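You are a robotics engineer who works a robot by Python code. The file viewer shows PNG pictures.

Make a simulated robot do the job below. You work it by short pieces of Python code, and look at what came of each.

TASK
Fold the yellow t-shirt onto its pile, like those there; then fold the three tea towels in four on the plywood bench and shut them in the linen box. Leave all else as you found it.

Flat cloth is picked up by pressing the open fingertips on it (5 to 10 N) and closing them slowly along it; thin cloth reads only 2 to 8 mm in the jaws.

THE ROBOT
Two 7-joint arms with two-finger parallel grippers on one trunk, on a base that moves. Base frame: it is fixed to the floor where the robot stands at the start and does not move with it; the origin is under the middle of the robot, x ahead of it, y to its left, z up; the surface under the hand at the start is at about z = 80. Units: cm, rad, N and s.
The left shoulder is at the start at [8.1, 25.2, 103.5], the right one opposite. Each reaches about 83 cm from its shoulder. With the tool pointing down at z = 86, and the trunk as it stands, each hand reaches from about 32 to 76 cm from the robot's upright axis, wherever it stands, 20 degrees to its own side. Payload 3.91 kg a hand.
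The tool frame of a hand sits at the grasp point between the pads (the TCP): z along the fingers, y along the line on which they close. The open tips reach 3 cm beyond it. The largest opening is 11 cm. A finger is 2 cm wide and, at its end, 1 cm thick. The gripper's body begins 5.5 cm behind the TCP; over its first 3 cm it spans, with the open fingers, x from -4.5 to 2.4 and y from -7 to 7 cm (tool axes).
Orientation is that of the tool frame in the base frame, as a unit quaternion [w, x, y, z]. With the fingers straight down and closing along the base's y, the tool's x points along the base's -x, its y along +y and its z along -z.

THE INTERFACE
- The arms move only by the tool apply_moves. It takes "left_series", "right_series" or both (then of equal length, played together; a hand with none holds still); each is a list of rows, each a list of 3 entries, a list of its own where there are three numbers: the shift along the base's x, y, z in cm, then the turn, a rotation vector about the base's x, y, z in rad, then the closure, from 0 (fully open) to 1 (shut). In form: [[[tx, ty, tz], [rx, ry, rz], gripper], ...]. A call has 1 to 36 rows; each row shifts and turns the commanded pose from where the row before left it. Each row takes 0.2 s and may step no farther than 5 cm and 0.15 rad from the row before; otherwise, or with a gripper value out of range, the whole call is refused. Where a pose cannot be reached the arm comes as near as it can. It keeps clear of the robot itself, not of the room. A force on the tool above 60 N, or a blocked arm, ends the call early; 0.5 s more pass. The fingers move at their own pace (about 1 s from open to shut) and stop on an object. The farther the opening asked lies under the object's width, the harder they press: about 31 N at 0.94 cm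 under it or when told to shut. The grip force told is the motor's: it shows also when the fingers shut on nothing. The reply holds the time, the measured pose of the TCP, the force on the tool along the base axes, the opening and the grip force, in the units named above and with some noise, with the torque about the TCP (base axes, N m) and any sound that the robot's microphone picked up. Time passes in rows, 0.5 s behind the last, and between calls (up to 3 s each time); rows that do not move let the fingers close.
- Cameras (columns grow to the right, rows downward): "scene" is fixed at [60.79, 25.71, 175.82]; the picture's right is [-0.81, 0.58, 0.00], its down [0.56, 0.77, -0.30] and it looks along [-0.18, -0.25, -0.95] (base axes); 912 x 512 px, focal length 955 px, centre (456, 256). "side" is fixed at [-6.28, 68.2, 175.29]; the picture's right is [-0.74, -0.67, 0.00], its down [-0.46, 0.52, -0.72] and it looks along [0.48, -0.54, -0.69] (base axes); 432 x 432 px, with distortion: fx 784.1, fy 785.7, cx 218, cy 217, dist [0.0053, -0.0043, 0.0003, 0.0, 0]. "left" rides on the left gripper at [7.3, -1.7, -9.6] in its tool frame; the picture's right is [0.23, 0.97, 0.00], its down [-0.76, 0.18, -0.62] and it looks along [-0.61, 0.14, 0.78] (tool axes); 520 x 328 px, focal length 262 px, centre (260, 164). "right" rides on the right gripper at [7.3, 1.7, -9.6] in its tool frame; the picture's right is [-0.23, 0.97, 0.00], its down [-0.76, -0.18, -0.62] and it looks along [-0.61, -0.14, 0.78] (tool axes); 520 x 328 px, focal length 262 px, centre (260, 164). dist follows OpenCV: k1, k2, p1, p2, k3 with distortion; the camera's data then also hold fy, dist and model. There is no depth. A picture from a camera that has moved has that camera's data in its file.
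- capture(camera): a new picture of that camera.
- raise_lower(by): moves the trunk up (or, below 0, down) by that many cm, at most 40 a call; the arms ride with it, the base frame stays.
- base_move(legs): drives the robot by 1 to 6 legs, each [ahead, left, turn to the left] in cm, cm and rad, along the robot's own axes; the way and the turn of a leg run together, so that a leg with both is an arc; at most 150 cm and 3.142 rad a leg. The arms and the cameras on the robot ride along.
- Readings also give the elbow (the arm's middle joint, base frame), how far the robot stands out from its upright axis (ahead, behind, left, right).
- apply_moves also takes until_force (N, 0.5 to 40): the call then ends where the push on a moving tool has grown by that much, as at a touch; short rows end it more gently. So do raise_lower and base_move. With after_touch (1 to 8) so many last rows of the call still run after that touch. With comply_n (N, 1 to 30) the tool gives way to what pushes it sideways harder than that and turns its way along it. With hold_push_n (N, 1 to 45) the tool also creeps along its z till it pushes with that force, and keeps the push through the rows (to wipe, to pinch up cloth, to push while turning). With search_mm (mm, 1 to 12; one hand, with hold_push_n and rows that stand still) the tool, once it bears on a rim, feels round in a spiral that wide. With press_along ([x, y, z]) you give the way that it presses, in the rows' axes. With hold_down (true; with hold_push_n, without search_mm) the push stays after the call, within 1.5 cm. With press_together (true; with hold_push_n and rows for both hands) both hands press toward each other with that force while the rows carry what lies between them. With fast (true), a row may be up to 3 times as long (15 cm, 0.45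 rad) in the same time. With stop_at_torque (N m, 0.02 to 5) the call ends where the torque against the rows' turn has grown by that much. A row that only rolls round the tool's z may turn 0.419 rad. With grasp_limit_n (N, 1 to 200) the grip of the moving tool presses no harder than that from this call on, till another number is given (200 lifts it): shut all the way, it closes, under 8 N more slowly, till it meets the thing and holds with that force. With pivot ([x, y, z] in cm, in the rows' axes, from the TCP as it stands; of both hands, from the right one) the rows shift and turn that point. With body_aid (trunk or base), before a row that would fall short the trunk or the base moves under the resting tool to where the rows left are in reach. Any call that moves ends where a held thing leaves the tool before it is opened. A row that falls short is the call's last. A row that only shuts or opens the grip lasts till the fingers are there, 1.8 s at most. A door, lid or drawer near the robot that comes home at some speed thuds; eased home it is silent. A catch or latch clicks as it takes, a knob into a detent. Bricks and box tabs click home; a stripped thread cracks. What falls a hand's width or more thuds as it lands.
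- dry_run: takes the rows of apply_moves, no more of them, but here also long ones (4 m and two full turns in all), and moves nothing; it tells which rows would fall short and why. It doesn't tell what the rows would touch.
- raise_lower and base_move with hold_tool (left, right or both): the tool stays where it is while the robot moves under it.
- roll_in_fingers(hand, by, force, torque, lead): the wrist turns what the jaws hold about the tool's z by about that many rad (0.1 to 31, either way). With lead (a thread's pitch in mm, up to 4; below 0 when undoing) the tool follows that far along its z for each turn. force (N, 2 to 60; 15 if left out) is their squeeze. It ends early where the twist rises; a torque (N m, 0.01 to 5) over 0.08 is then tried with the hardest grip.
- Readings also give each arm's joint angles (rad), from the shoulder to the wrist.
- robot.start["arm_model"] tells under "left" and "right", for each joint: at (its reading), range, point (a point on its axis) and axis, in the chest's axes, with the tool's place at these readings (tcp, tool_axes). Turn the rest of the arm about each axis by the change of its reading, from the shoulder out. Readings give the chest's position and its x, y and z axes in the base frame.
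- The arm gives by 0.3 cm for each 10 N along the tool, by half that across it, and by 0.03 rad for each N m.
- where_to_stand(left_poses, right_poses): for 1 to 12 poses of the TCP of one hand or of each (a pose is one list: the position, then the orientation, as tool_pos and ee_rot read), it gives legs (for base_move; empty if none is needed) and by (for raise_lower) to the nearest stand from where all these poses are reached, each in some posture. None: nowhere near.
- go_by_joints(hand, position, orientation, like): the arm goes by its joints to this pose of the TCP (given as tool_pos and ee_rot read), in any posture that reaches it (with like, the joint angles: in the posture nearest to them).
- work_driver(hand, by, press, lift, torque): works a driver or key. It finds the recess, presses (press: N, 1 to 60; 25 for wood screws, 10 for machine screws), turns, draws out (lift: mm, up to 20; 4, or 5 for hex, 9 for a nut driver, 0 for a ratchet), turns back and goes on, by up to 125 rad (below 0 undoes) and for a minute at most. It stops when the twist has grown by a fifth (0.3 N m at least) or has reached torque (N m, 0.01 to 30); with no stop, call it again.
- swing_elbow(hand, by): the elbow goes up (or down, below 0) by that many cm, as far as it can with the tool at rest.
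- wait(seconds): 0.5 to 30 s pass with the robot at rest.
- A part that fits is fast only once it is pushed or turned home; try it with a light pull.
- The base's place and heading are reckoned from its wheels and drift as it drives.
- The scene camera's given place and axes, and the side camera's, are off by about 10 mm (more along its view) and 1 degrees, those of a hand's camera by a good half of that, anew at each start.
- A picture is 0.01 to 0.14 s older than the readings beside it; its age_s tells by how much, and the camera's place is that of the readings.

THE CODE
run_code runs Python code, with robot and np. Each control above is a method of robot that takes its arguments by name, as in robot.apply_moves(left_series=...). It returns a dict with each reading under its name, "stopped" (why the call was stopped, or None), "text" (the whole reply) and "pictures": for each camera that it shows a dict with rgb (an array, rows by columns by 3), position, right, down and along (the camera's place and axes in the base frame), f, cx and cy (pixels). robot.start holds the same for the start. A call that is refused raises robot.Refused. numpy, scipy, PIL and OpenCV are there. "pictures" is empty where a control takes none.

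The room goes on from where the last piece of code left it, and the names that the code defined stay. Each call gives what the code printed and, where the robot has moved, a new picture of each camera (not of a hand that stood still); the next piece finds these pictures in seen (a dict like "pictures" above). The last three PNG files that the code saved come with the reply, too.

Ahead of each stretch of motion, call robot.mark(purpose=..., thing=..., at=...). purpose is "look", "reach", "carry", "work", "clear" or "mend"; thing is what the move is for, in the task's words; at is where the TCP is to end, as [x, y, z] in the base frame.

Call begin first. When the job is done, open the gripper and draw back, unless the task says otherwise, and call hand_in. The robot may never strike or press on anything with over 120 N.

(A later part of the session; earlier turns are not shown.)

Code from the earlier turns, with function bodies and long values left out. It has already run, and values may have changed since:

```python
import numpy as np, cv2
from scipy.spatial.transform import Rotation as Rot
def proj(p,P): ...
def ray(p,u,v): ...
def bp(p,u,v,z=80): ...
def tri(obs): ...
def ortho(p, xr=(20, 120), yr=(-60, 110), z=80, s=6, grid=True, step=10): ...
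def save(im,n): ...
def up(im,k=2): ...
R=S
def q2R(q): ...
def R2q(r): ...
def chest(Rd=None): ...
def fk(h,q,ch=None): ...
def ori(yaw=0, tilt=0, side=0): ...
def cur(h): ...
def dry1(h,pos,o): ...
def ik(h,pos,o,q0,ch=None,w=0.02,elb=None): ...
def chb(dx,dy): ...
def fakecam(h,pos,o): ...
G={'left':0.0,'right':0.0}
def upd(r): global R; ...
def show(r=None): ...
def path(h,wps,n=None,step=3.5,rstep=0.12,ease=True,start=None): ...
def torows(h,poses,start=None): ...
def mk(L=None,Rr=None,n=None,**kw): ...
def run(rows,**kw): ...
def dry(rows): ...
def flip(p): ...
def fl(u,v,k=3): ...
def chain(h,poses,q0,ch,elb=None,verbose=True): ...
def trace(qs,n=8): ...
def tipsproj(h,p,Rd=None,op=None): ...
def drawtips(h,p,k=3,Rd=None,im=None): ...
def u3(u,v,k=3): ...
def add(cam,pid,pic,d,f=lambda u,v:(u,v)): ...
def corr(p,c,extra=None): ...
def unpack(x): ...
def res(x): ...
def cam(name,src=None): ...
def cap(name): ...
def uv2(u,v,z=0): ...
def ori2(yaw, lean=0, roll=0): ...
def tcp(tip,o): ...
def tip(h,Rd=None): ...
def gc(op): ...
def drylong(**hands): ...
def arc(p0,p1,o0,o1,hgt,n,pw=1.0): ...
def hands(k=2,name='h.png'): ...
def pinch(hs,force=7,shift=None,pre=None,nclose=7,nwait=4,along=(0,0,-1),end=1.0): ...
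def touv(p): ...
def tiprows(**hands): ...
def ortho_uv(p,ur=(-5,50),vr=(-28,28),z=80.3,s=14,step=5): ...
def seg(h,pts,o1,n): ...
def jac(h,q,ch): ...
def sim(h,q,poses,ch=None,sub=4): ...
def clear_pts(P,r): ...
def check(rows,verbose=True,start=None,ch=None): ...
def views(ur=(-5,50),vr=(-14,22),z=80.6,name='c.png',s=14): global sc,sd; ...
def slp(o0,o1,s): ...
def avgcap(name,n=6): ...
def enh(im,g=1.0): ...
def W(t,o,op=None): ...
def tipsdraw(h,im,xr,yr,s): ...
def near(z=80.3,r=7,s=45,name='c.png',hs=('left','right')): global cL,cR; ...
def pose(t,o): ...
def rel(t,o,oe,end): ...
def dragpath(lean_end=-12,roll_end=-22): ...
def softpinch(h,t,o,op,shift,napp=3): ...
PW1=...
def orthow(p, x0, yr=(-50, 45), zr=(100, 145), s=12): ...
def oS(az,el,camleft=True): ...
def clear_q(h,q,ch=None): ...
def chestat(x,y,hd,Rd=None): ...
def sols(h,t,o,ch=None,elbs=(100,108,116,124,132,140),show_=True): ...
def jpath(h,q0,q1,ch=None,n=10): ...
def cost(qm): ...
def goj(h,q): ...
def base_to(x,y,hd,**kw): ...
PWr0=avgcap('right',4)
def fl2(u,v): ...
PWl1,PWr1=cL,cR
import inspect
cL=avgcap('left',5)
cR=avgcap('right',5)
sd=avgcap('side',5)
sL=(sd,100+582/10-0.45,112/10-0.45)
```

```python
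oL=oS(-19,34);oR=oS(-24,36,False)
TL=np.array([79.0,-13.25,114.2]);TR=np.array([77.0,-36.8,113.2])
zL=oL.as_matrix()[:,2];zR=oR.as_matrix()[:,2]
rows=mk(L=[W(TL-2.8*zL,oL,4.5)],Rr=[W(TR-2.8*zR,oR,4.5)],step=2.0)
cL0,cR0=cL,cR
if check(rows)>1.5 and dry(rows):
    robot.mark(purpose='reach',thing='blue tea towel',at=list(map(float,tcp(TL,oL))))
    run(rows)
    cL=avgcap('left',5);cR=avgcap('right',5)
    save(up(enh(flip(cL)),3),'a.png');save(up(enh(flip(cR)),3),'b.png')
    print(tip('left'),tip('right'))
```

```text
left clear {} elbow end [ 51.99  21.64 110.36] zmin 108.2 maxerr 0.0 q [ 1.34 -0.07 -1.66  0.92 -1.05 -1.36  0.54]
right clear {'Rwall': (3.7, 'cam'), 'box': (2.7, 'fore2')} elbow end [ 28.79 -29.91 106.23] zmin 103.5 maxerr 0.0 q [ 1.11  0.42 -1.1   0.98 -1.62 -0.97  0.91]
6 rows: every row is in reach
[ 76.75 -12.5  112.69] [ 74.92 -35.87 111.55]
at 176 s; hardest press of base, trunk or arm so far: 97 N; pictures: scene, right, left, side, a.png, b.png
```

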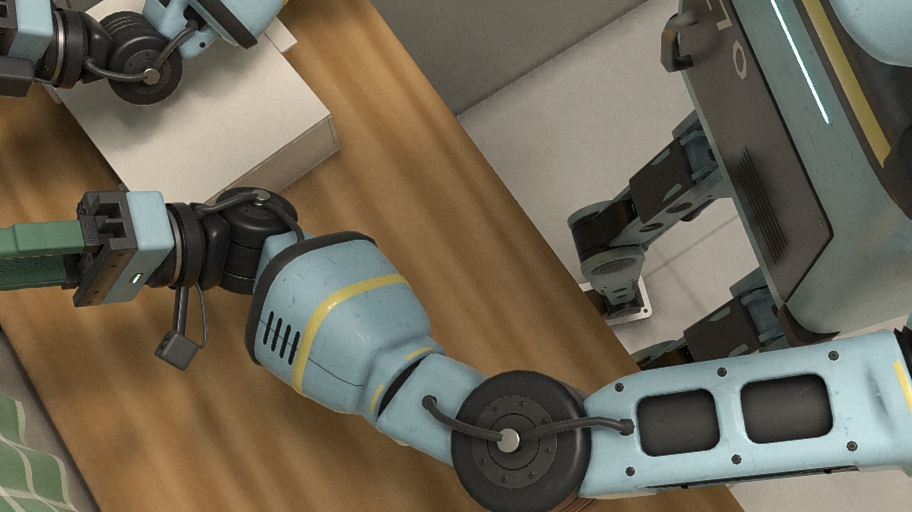

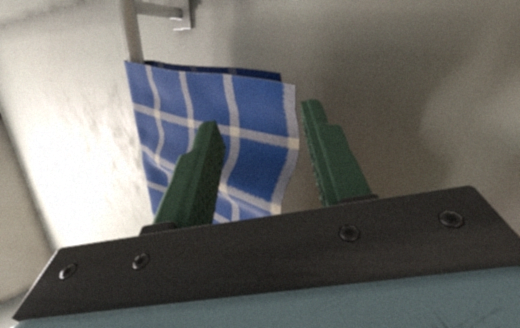

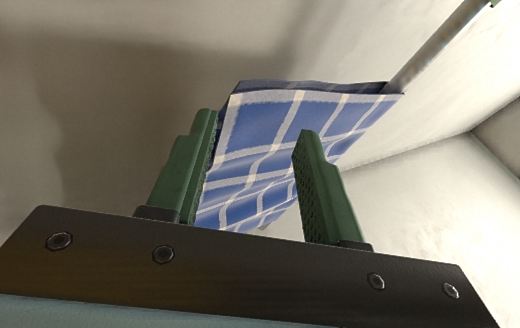

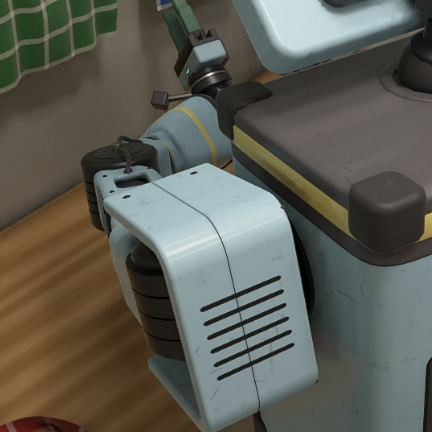

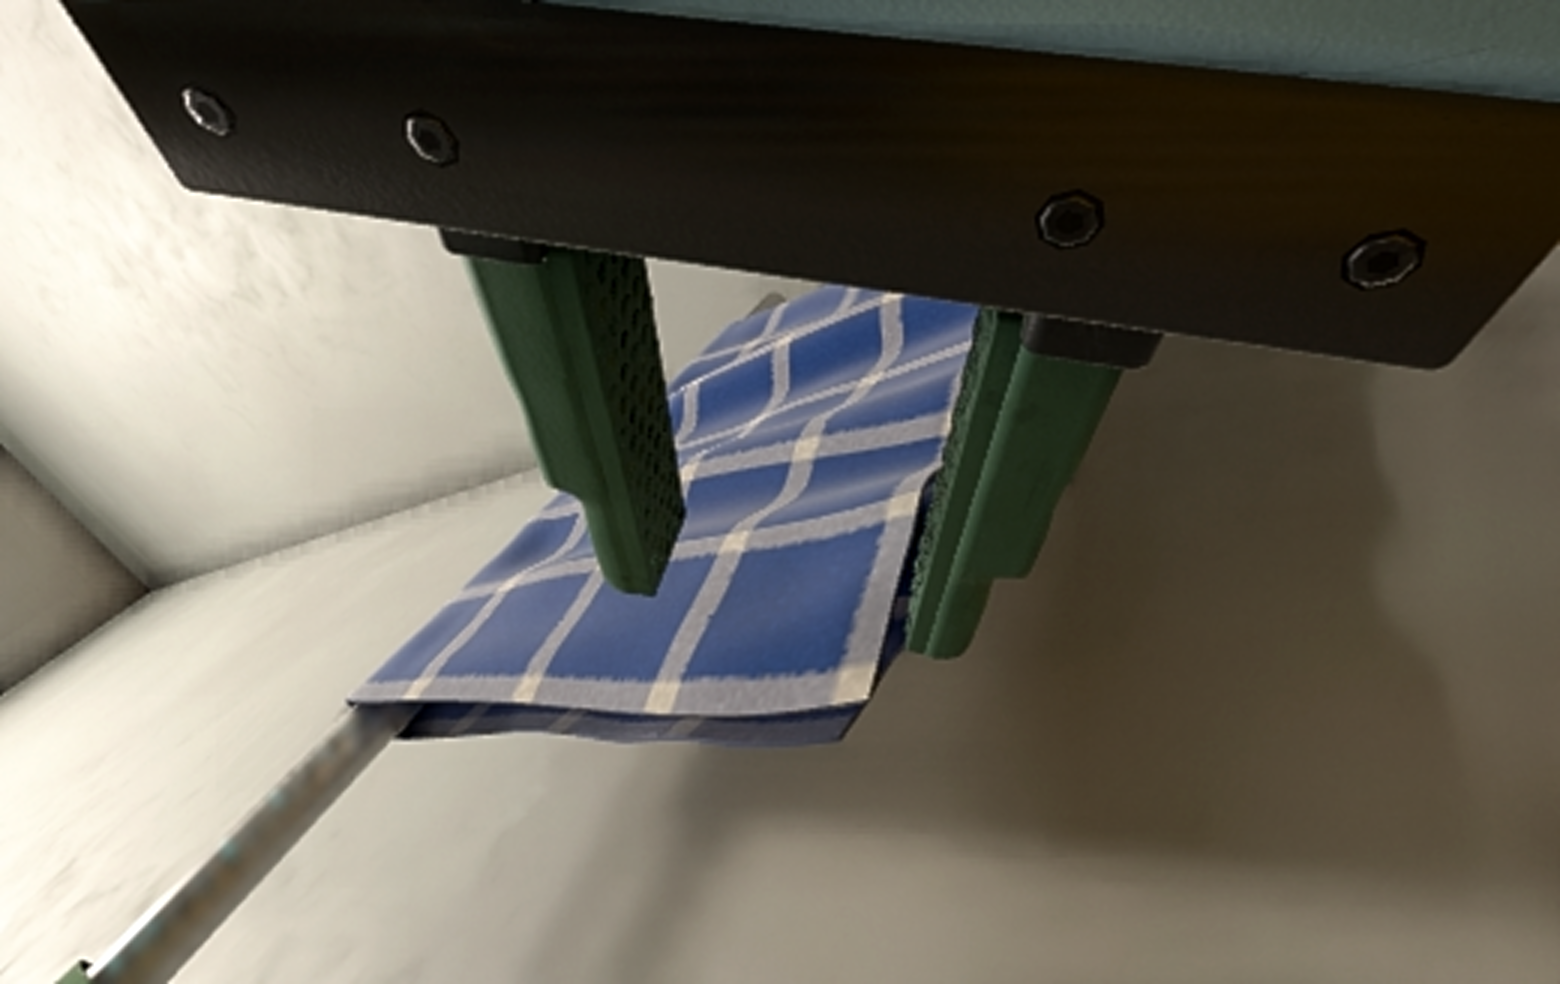

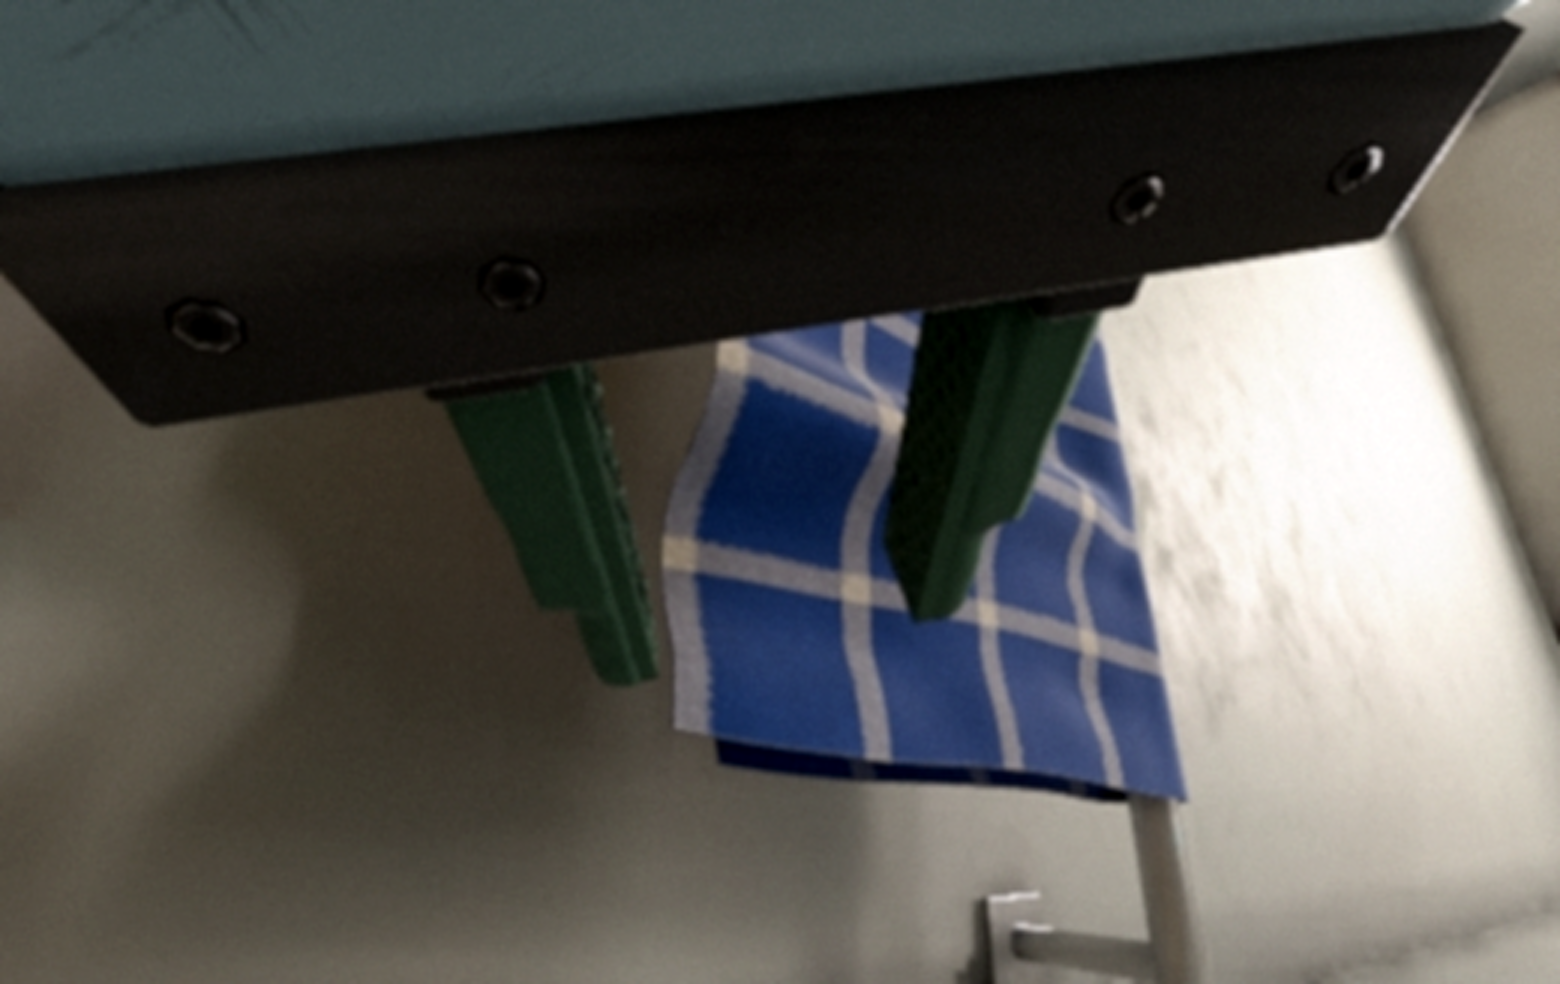

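```python
def intool(h,X):
    o=cur(h)[1];return np.round(o.inv().apply(np.array(X)-tip(h)),2)
FL=tri([(cL,*fl(868,701)),(cL0,*fl(789,738)),(PWl1,*fl(669,692))]);BLk=tri([(cL,*fl(842,740)),(cL0,*fl(768,762)),(PWl1,*fl(661,668))])
FR=tri([(cR,*fl(674,728)),(cR0,*fl(752,870)),(PWl1,*fl(949,865))]);BRk=tri([(cR,*fl(718,763)),(cR0,*fl(790,874))])
print(FL,BLk,FR,BRk,sep='\n')
print(tri([(cL,*fl(868,701)),(cL0,*fl(789,738))]),tri([(cR,*fl(674,728)),(cR0,*fl(752,870))]))
print(intool('left',FL[0]),intool('left',BLk[0]),intool('right',FR[0]),intool('right',BRk[0]))
print(cur('left')[1].as_matrix(),cur('right')[1].as_matrix())
# where the fingertips are predicted in the pictures
for h,p in(('left',cL),('right',cR)):
    o=cur(h)[1];op=R[h+'_opening'] if h+'_opening' in R else 4.5
    for sy in(-1,1):
        uv,d=proj(p,np.array([tip(h)+o.apply([1,sy*2.25,0])]));print(h,sy,np.round((519-uv[0,0])*3+1),np.round((327-uv[0,1])*3+1))
print(R.keys())
```

```text
(array([ 79.17, -12.01, 111.89]), [0.09, 0.05, 0.04])
(array([ 80.48, -12.34, 113.19]), [0.09, 0.09, 0.02])
(array([ 76.26, -37.94, 110.62]), [0.15, 0.06, 0.2])
(array([ 78.58, -38.52, 113.05]), [0.04, 0.04])
(array([ 77.44, -10.08, 110.49]), [0.03, 0.03]) (array([ 76.44, -37.94, 110.61]), [0.04, 0.04])
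[ 1.25 -1.84  1.32] [ 1.37 -1.51  3.17] [1.35 1.97 1.12] [0.95 1.39 4.45]
[[ 0.33 -0.52  0.79]
 [ 0.94  0.18 -0.27]
 [-0.    0.83  0.56]] [[-0.41  0.54  0.74]
 [-0.91 -0.24 -0.33]
 [ 0.   -0.81  0.59]]
left -1 903.0 656.0
left 1 655.0 604.0
right -1 904.0 636.0
right 1 657.0 688.0
dict_keys(['stopped', 'text', 'time_s', 'left_tool_pos', 'left_ee_rot', 'left_force', 'left_wrist_torque', 'left_opening', 'left_grasp_force', 'left_joint angles', 'left_elbow', 'right_tool_pos', 'right_ee_rot', 'right_force', 'right_wrist_torque', 'right_opening', 'right_grasp_force', 'right_joint angles', 'right_elbow', "left joints allow a turn about the tool's z of", "right joints allow a turn about the tool's z of", 'trunk travel left (down, up)', 'robot x, y, heading', 'stands out', 'chest position', 'chest axes', 'hardest press of base, trunk or arm so far', 'stops so far', 'pictures'])
at 176 s; hardest press of base, trunk or arm so far: 97 N; pictures: none, as the robot has not moved
```

```python
oL=cur('left')[1];oR=cur('right')[1]
TL=tip('left')+oL.apply([0,-0.15,2.85]);TR=tip('right')+oR.apply([0,0.25,3.0])
rows={**softpinch('left',TL,oL,4.5,oL.apply([0,0,0])),**softpinch('right',TR,oR,4.5,[0,0,0])}
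if check(rows)>1.5 and dry(rows):
    run(rows);print(R['left_opening'],R['right_opening'],R['left_grasp_force'],R['right_grasp_force'],R['stopped'])
    cL=avgcap('left',3);cR=avgcap('right',3)
    save(np.vstack([up(enh(flip(cL)),2),up(enh(flip(cR)),2)]),'a.png')
```

```text
left clear {} elbow end [ 51.85  20.27 111.57] zmin 111.0 maxerr 0.0 q [ 1.38 -0.11 -1.66  0.81 -1.03 -1.29  0.59]
right clear {'Rwall': (2.7, 'cam'), 'box': (4.9, 'wr')} elbow end [ 31.09 -28.83 107.8 ] zmin 106.9 maxerr 0.0 q [ 1.19  0.37 -1.11  0.84 -1.65 -0.94  0.98]
10 rows: every row is in reach
0.25 0.25 18.8 30.6 None
at 179 s; hardest press of base, trunk or arm so far: 97 N; pictures: scene, right, left, side, a.png
```

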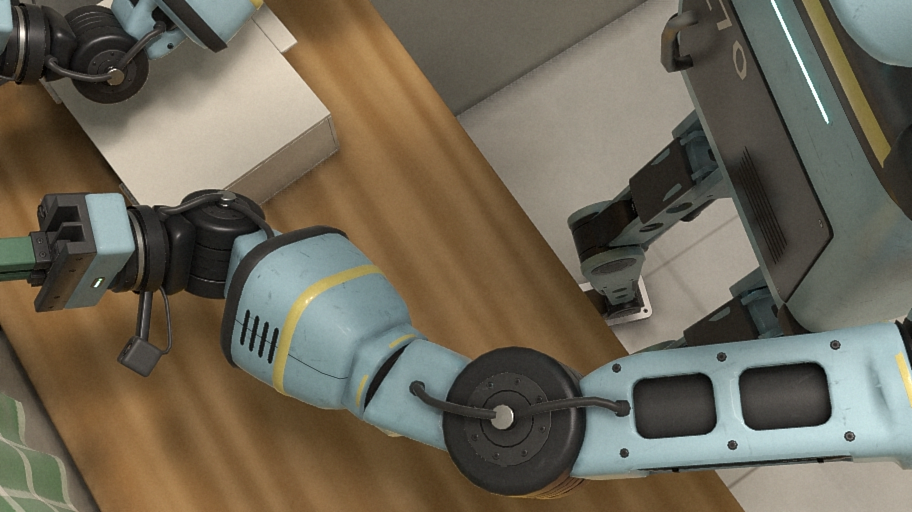

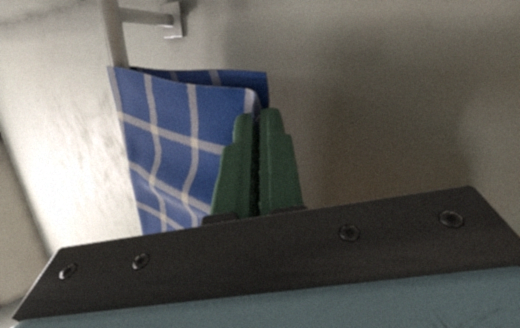

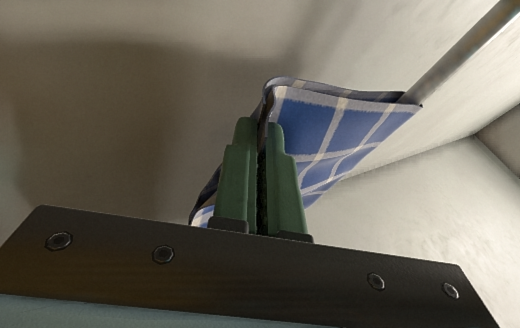

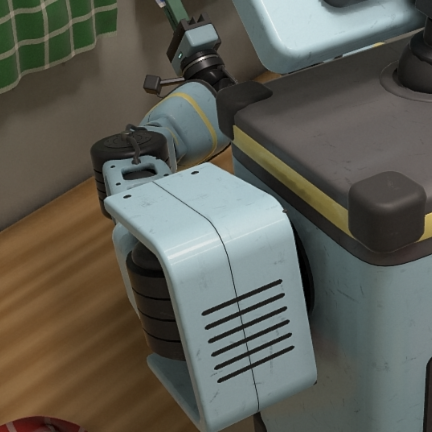

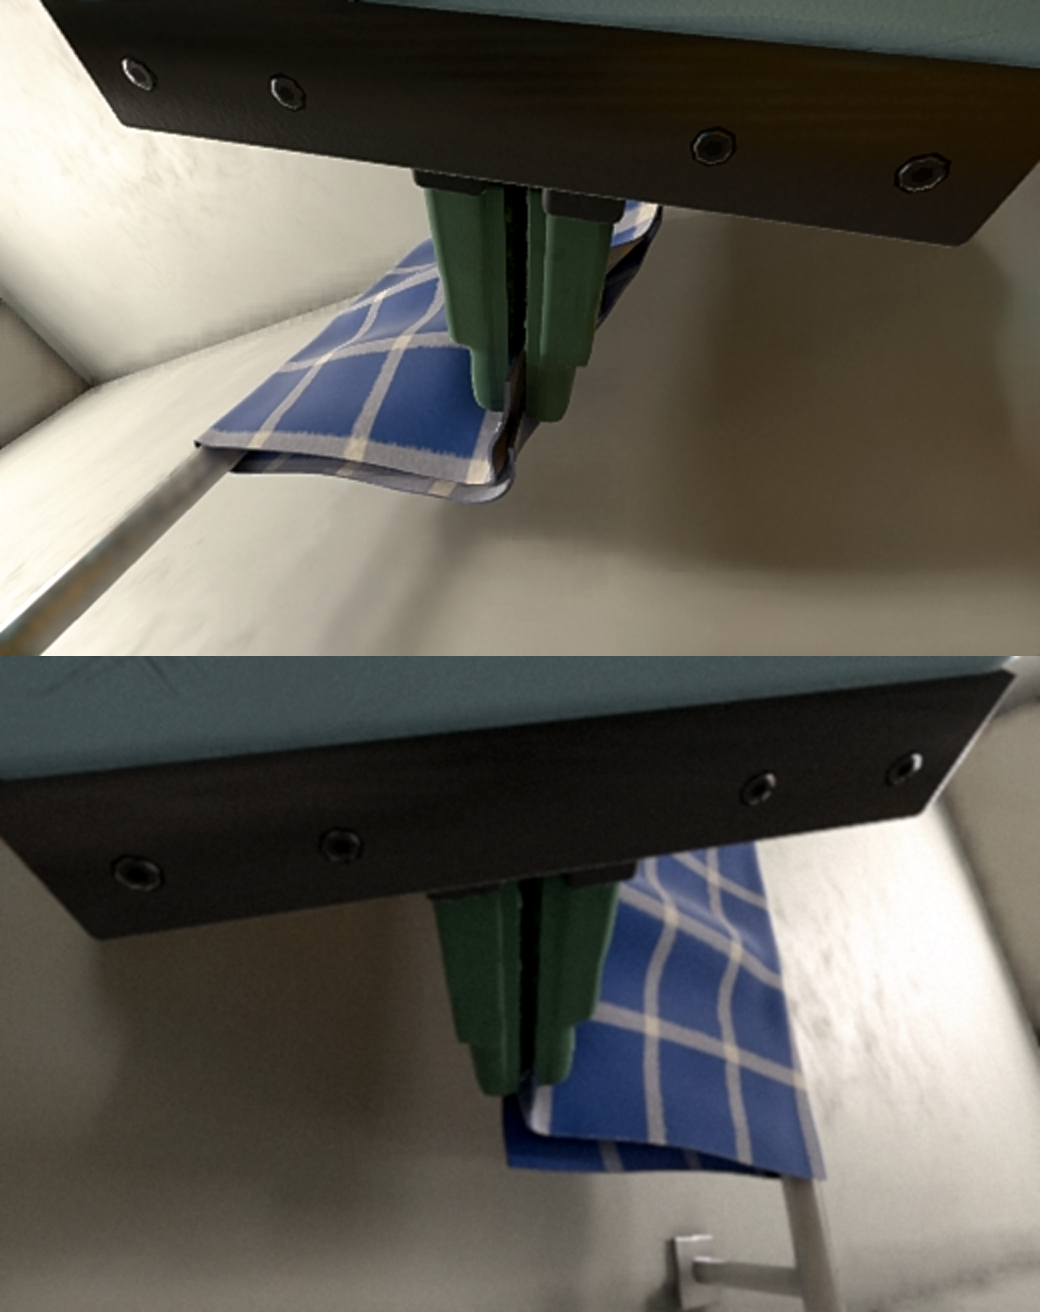

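```python
cL=avgcap('left',8)
im=flip(cL)[160:270,200:310]
save(up(enh(im),9),'a.png')
r=robot.capture(camera='left');print({k:r[k] for k in r if 'open' in k or 'grasp' in k})
```

```text
{}
at 179 s; hardest press of base, trunk or arm so far: 97 N; pictures: a.png
```

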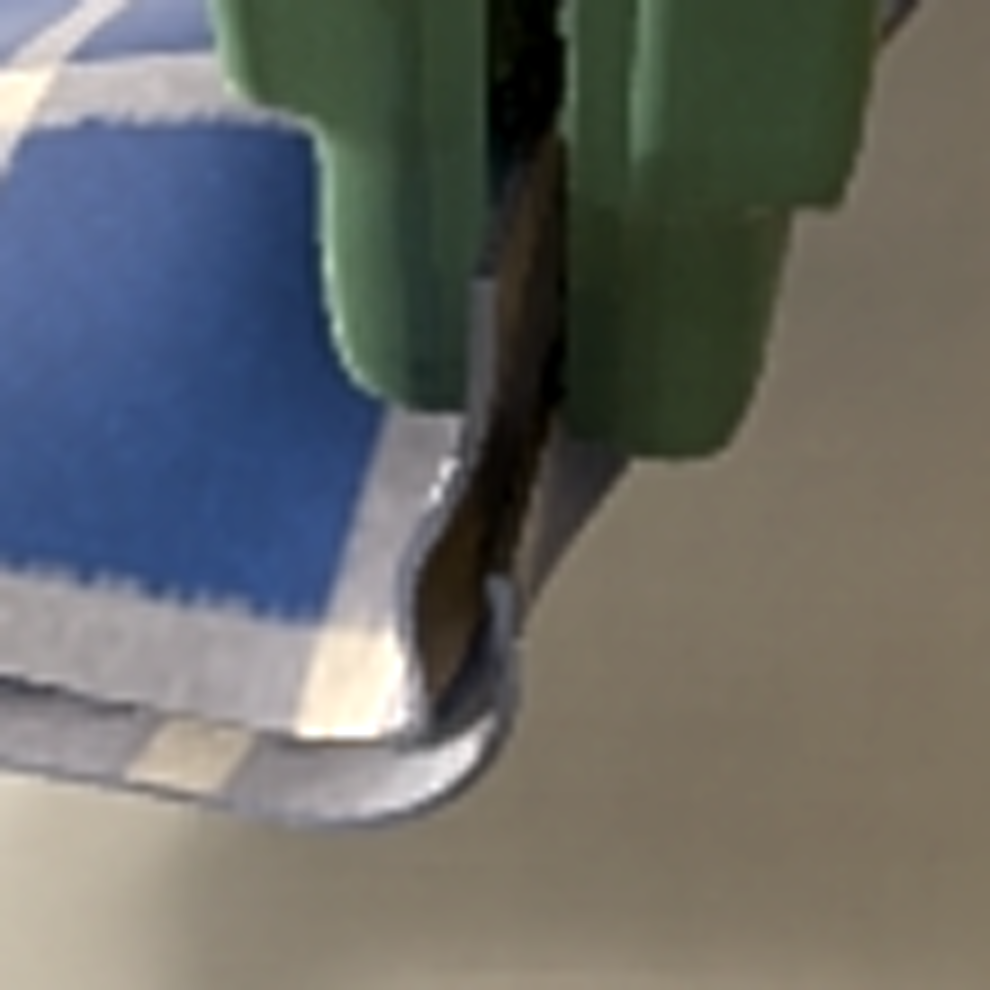

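```python
tL=tip('left');tR=tip('right')
rows=mk(L=[W(tL+[-8,0.9,0.5],oS(-19,22))],Rr=[W(tR+[-7,0.6,1.3],oS(-22,24,False))],step=2.5)
if check(rows)>1.5 and dry(rows):
    robot.mark(purpose='carry',thing='blue tea towel',at=[50.,-8.,125.])
    run(rows);print(R['left_opening'],R['right_opening'],R['left_force'],R['right_force'],R['stopped'])
    cL=avgcap('left',3);cR=avgcap('right',3)
    save(np.vstack([up(enh(flip(cL)),2),up(enh(flip(cR)),2)]),'a.png')
```

```text
left clear {} elbow end [ 53.63  24.78 110.36] zmin 110.4 maxerr 0.0 q [ 1.34  0.04 -1.57  1.39 -0.83 -1.44  0.15]
right clear {'Rwall': (0.8, 'elb')} elbow end [ 21.46 -35.29 105.91] zmin 105.9 maxerr 0.0 q [ 0.98  0.67 -0.93  1.52 -1.18 -0.75  0.42]
at 179 s; hardest press of base, trunk or arm so far: 97 N; pictures: none, as the robot has not moved
```

```python
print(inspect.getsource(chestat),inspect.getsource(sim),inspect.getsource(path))
def shifted(h,x,y,hd,dz=0):
    # pose of the hand after the base went to (x,y,hd) with the arm riding
    b=np.array(R['robot x, y, heading']);Rz=Rot.from_euler('z',hd-b[2]);p,r=cur(h)
    return (Rz.apply(p-[b[0],b[1],0])+[x,y,dz],Rz*r,R[h+'_joint angles'])
print(R['chest position'],R['stands out'],R['trunk travel left (down, up)'])
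```

```text
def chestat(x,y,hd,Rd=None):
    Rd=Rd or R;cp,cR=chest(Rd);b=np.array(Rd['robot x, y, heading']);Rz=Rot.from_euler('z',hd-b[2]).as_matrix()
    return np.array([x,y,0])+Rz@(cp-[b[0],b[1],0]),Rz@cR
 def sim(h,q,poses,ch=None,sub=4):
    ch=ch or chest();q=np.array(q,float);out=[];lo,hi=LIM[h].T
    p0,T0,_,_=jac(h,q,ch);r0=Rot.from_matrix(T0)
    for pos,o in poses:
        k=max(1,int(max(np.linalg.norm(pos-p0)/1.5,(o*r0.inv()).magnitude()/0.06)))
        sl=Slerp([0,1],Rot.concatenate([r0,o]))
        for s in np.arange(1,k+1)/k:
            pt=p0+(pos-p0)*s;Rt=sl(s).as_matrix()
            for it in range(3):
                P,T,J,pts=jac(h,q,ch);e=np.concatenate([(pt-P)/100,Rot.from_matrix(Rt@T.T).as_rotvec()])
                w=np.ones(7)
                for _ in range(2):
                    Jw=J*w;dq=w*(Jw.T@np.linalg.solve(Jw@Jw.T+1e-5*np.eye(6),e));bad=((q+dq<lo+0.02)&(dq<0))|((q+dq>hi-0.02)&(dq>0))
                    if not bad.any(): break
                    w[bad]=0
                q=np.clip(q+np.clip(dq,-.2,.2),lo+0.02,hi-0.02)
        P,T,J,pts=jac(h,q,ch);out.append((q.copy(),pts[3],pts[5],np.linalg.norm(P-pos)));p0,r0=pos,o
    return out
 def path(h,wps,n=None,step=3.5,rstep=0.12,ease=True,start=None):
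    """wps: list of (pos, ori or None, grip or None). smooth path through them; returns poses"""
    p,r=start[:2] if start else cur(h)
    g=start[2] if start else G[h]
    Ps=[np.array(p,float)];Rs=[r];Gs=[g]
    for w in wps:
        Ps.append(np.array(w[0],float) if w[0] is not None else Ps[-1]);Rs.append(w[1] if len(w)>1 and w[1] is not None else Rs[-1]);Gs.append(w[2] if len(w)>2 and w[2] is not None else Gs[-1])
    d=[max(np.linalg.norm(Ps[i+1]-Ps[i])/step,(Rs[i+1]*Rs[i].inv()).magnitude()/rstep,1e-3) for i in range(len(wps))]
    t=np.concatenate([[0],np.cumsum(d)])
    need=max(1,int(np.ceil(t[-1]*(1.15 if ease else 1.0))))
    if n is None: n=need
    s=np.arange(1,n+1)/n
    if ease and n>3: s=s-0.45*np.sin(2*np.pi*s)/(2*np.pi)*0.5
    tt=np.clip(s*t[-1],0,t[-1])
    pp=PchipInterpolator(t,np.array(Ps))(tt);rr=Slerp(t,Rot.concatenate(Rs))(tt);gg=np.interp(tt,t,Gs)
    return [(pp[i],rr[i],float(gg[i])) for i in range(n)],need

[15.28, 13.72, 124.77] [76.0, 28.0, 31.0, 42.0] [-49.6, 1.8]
at 179 s; hardest press of base, trunk or arm so far: 97 N; pictures: none, as the robot has not moved
```

```python
def mk_from(start,L=None,Rr=None,n=None,**kw):
    d={k:v for k,v in(('left',L),('right',Rr)) if v is not None}
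    st={h:(start[h][0],start[h][1],G[h]) for h in d}
    if n is None: n=max(path(h,w,start=st[h],**kw)[1] for h,w in d.items())
    out={}
    for h,w in d.items():
        p,r=st[h][:2];rr=[]
        for P,O,g in path(h,w,n=n,start=st[h],**kw)[0]:
            rr.append([list(P-p),list((O*r.inv()).as_rotvec()),g]);p,r=P,O
        out[h+'_series']=rr
    return out
def ride(ends,b0,b1):
    Rz=Rot.from_euler('z',b1[2]-b0[2])
    return {h:(Rz.apply(e[0]-[b0[0],b0[1],0])+[b1[0],b1[1],0],Rz*e[1],e[2]) for h,e in ends.items()}
tL=tip('left');tR=tip('right')
rows=mk(L=[W(tL+[-4.5,1.2,0.0],oS(-19,30))],Rr=[W(tR+[-3.8,1.2,1.0],oS(-23,33,False))],step=2.0)
check(rows);e=check.ends
b0=np.array(R['robot x, y, heading']);b1=b0+[-14*np.cos(b0[2]),-14*np.sin(b0[2]),0];print(b1)
e=ride(e,b0,b1);print({h:v[0] for h,v in e.items()})
for el in(-10,-30,-50):
  r2=mk_from(e,L=[W([52,-2.5,128],oS(-20,el))],Rr=[W([46,-27.5,128],oS(-20,el,False))])
  print(el);check(r2,start=e,ch=chestat(*b1))
```

```text
left clear {} elbow end [ 53.35  23.85 110.63] zmin 110.6 maxerr 0.0 q [ 1.35  0.01 -1.62  1.17 -0.96 -1.39  0.36]
right clear {'Rwall': (3.0, 'cam')} elbow end [ 26.13 -32.37 106.11] zmin 106.1 maxerr 0.0 q [ 1.07  0.52 -1.02  1.22 -1.5  -0.87  0.73]
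[ 2.17 18.75 -0.35]
{'left': array([ 59.01,  -6.44, 112.65]), 'right': array([ 58.01, -29.94, 112.47])}
-10
left clear {} elbow end [ 43.31  29.96 118.07] zmin 111.1 maxerr 0.0 q [ 1.54  0.07 -1.13  1.91 -0.02 -1.82 -0.45]
right clear {'Rwall': (-2.3, 'elb')} elbow end [  3.68 -37.76 119.25] zmin 106.0 maxerr 0.0 q [ 1.41  1.02 -0.88  2.21  0.42 -1.25 -0.51]
-30
left clear {} elbow end [ 42.7   27.47 120.87] zmin 111.1 maxerr 0.0 q [ 1.62 -0.01 -0.95  1.75  0.31 -1.96 -0.53]
right clear {'Rwall': (-1.4, 'elb')} elbow end [  7.31 -36.97 122.72] zmin 106.0 maxerr 0.0 q [ 1.61  0.93 -0.88  2.03  0.85 -1.5  -0.69]
-50
left clear {} elbow end [ 42.91  28.02 128.26] zmin 111.0 maxerr 0.0 q [ 1.84  0.01 -1.01  1.48  0.83 -1.95 -0.44]
right clear {'Rwall': (-0.6, 'elb')} elbow end [ 11.59 -34.96 126.  ] zmin 106.0 maxerr 0.0 q [ 1.76  0.78 -0.91  1.74  1.11 -1.76 -0.82]
at 179 s; hardest press of base, trunk or arm so far: 97 N; pictures: none, as the robot has not moved
```

```python
check(rows,verbose=False);e0=check.ends
b1=b0+[-16*np.cos(b0[2]),-16*np.sin(b0[2]),0];print(b1)
e=ride(e0,b0,b1);print({h:v[0] for h,v in e.items()})
for (pl,pr,az,el) in[([52,0,128],[48,-25,128],-20,-30),([52,0,128],[48,-25,128],-35,-30),([52,0,128],[48,-25,128],-10,-30),([52,0,126],[48,-25,126],-25,0),([52,0,132],[48,-25,132],-25,-30),([51,0,122],[48,-25,122],-25,-20)]:
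  r2=mk_from(e,L=[W(pl,oS(-20,el))],Rr=[W(pr,oS(az,el,False))])
  print(pr,az,el);check(r2,start=e,ch=chestat(*b1))
```

```text
[ 0.29 19.44 -0.35]
{'left': array([ 57.13,  -5.75, 112.65]), 'right': array([ 56.14, -29.25, 112.47])}
[48, -25, 128] -20 -30
left clear {} elbow end [ 41.84  30.48 121.16] zmin 111.1 maxerr 0.0 q [ 1.62  0.06 -0.95  1.77  0.36 -1.93 -0.53]
right clear {'Rwall': (0.9, 'elb')} elbow end [  9.45 -34.41 122.49] zmin 106.0 maxerr 0.0 q [ 1.62  0.79 -0.91  1.92  0.77 -1.52 -0.7 ]
[48, -25, 128] -35 -30
left clear {} elbow end [ 41.84  30.48 121.16] zmin 111.1 maxerr 0.0 q [ 1.62  0.06 -0.95  1.77  0.36 -1.93 -0.53]
right clear {'Rwall': (4.2, 'elb')} elbow end [ 15.09 -30.04 119.05] zmin 105.8 maxerr 0.0 q [ 1.52  0.56 -0.75  1.88  0.44 -1.84 -0.67]
[48, -25, 128] -10 -30
left clear {} elbow end [ 41.84  30.48 121.16] zmin 111.1 maxerr 0.0 q [ 1.62  0.06 -0.95  1.77  0.36 -1.93 -0.53]
right clear {'Rwall': (-0.8, 'elb')} elbow end [  5.81 -36.16 125.05] zmin 106.1 maxerr 0.0 q [ 1.74  0.92 -1.06  1.9   0.98 -1.27 -0.8 ]
[48, -25, 126] -25 0
left clear {} elbow end [ 42.24  34.68 116.2 ] zmin 111.2 maxerr 0.0 q [ 1.5   0.2  -1.25  1.97 -0.2  -1.7  -0.34]
right clear {'Rwall': (1.7, 'elb')} elbow end [  6.49 -33.94 113.56] zmin 105.8 maxerr 0.0 q [ 1.24  0.81 -0.87  2.13 -0.02 -1.27 -0.45]
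[48, -25, 132] -25 -30
left clear {} elbow end [ 41.65  29.58 123.92] zmin 111.2 maxerr 0.0 q [ 1.7   0.03 -0.9   1.71  0.4  -1.95 -0.57]
right clear {'Rwall': (2.0, 'elb')} elbow end [ 12.47 -32.6  123.65] zmin 106.0 maxerr 0.0 q [ 1.67  0.68 -0.83  1.85  0.71 -1.68 -0.72]
[48, -25, 122] -25 -20
left clear {} elbow end [ 41.6   32.8  115.74] zmin 110.9 maxerr 0.0 q [ 1.47  0.13 -1.12  1.94  0.1  -1.84 -0.42]
right clear {'Rwall': (1.6, 'elb')} elbow end [  8.   -33.99 115.89] zmin 105.8 maxerr 0.0 q [ 1.35  0.8  -0.88  2.07  0.37 -1.45 -0.56]
at 179 s; hardest press of base, trunk or arm so far: 97 N; pictures: none, as the robot has not moved
```

```python
if check(rows)>1.5 and dry(rows):
    robot.mark(purpose='carry',thing='blue tea towel',at=[50.,-12.,129.])
    run(rows);print(R['left_opening'],R['right_opening'],R['left_force'],R['right_force'],R['stopped'])
    cL=avgcap('left',3);cR=avgcap('right',3)
    save(np.vstack([up(enh(flip(cL)),2),up(enh(flip(cR)),2)]),'a.png')
```

```text
left clear {} elbow end [ 53.35  23.85 110.63] zmin 110.6 maxerr 0.0 q [ 1.35  0.01 -1.62  1.17 -0.96 -1.39  0.36]
right clear {'Rwall': (3.0, 'cam')} elbow end [ 26.13 -32.37 106.11] zmin 106.1 maxerr 0.0 q [ 1.07  0.52 -1.02  1.22 -1.5  -0.87  0.73]
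3 rows: every row is in reach
0.25 0.25 [0.5, 0.3, 1.7] [-0.4, -1.3, -0.8] None
at 181 s; hardest press of base, trunk or arm so far: 97 N; pictures: scene, right, left, side, a.png
```

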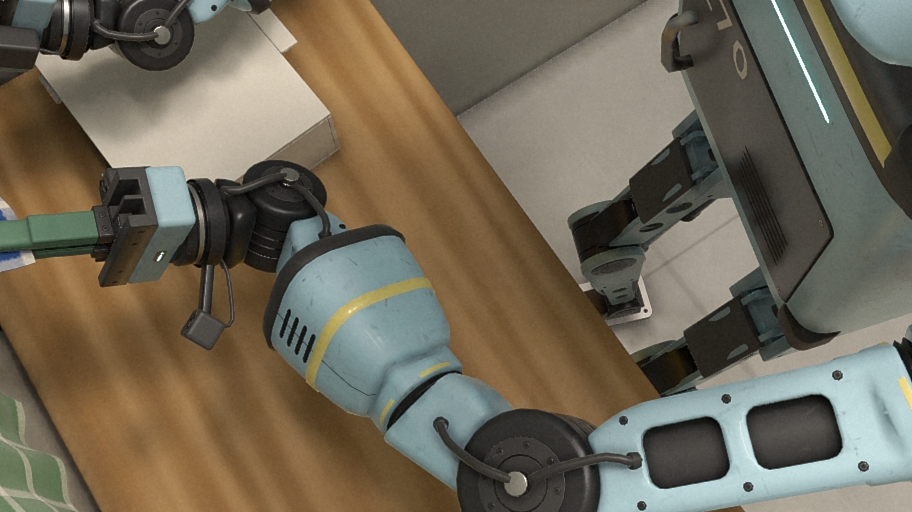

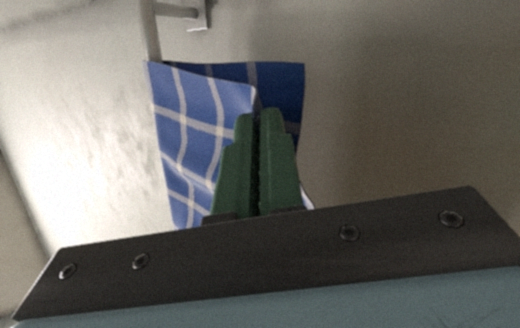

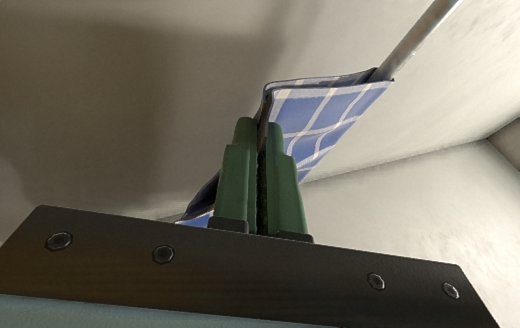

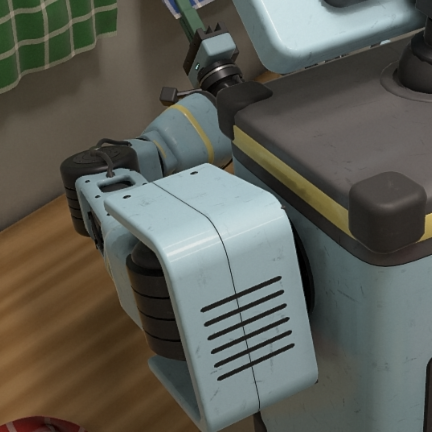

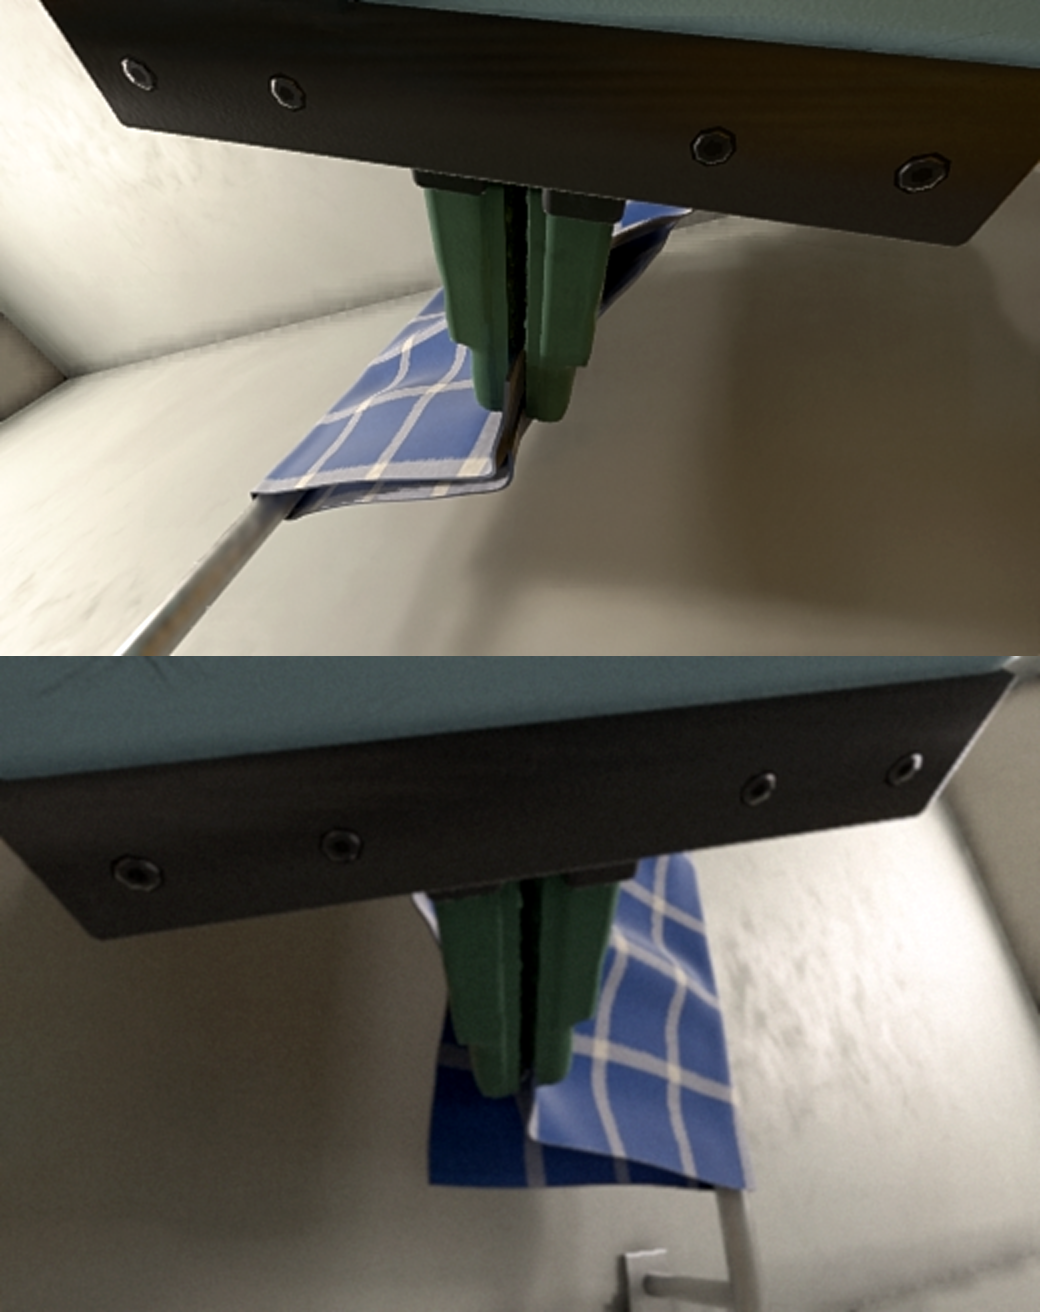

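```python
oL=cur('left')[1];tL=tip('left')
rows=mk(L=[W(tL+[0.3,0,-1.6],oS(-17,30),4.5)],n=4)
if check(rows)>1.5 and dry(rows):
    robot.mark(purpose='mend',thing='blue tea towel',at=list(map(float,tcp(tL+[0.3,0,-1.6],oL))))
    run(rows);print(R['left_opening'],R['right_opening'],R['stopped'])
    cL=avgcap('left',4);cR=avgcap('right',3)
    save(up(enh(flip(cL)),3),'a.png')
```

```text
left clear {} elbow end [ 52.46  22.85 109.85] zmin 109.9 maxerr 0.0 q [ 1.32 -0.03 -1.62  1.08 -0.98 -1.4   0.38]
4 rows: every row is in reach
4.53 0.25 None
at 182 s; hardest press of base, trunk or arm so far: 97 N; pictures: scene, left, side, a.png
```

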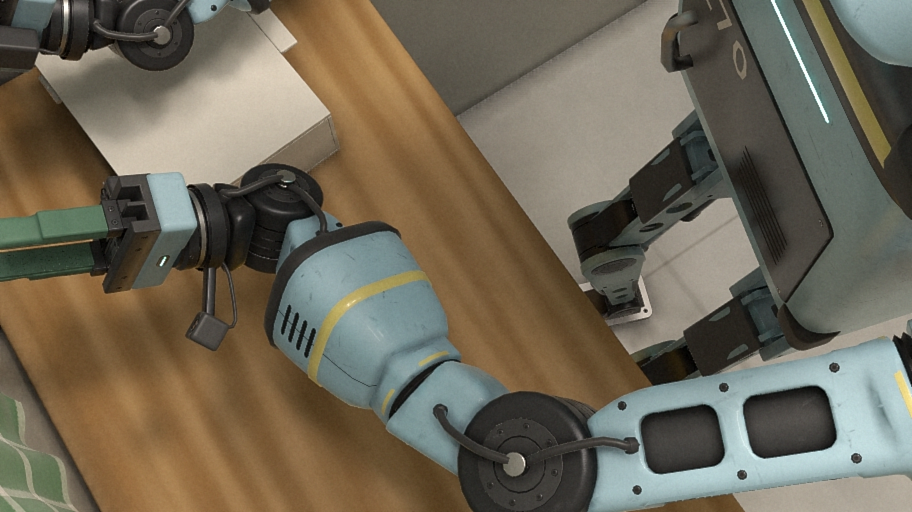

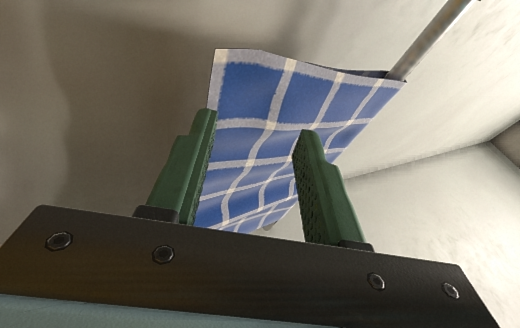

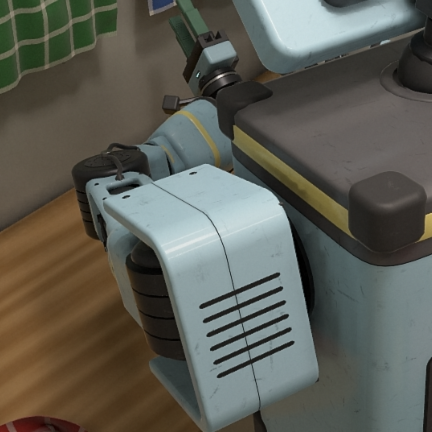

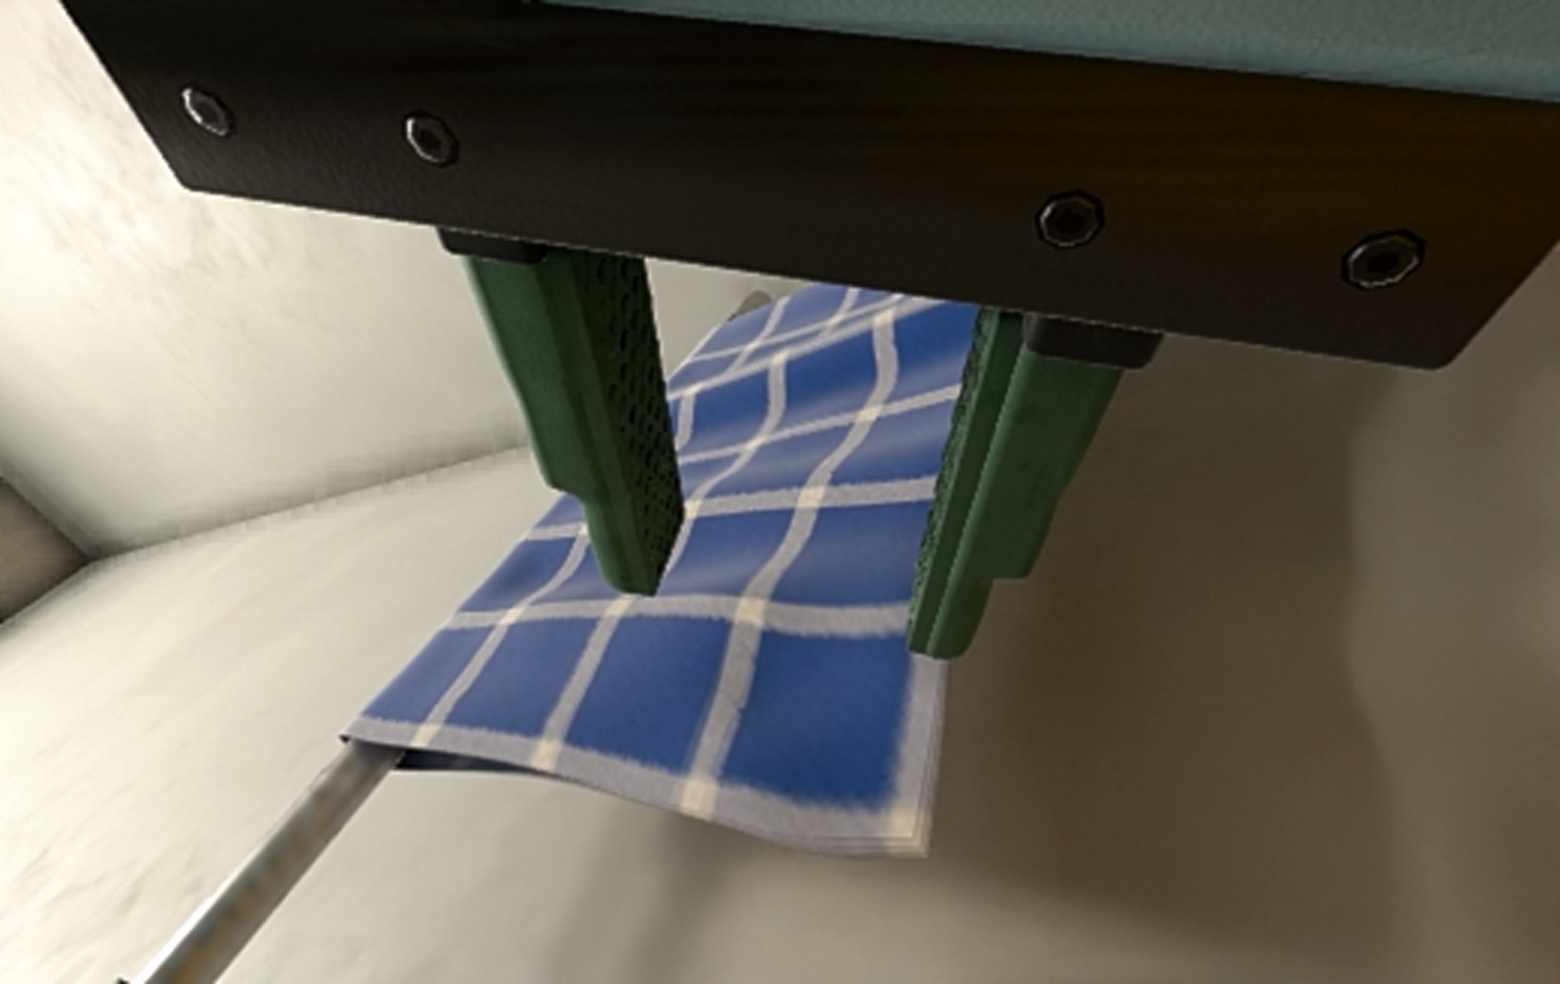

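```python
cL=avgcap('left',4);cR=avgcap('right',3);sd=avgcap('side',4)
save(up(enh(flip(cL)),3),'a.png');save(up(enh(flip(cR)),2),'b.png');save(up(enh(sd['rgb'][0:60,100:220]),10),'c.png');print(tip('left'))
```

```text
[ 74.94 -12.08 112.54]
at 184 s; hardest press of base, trunk or arm so far: 97 N; pictures: a.png, b.png, c.png
```

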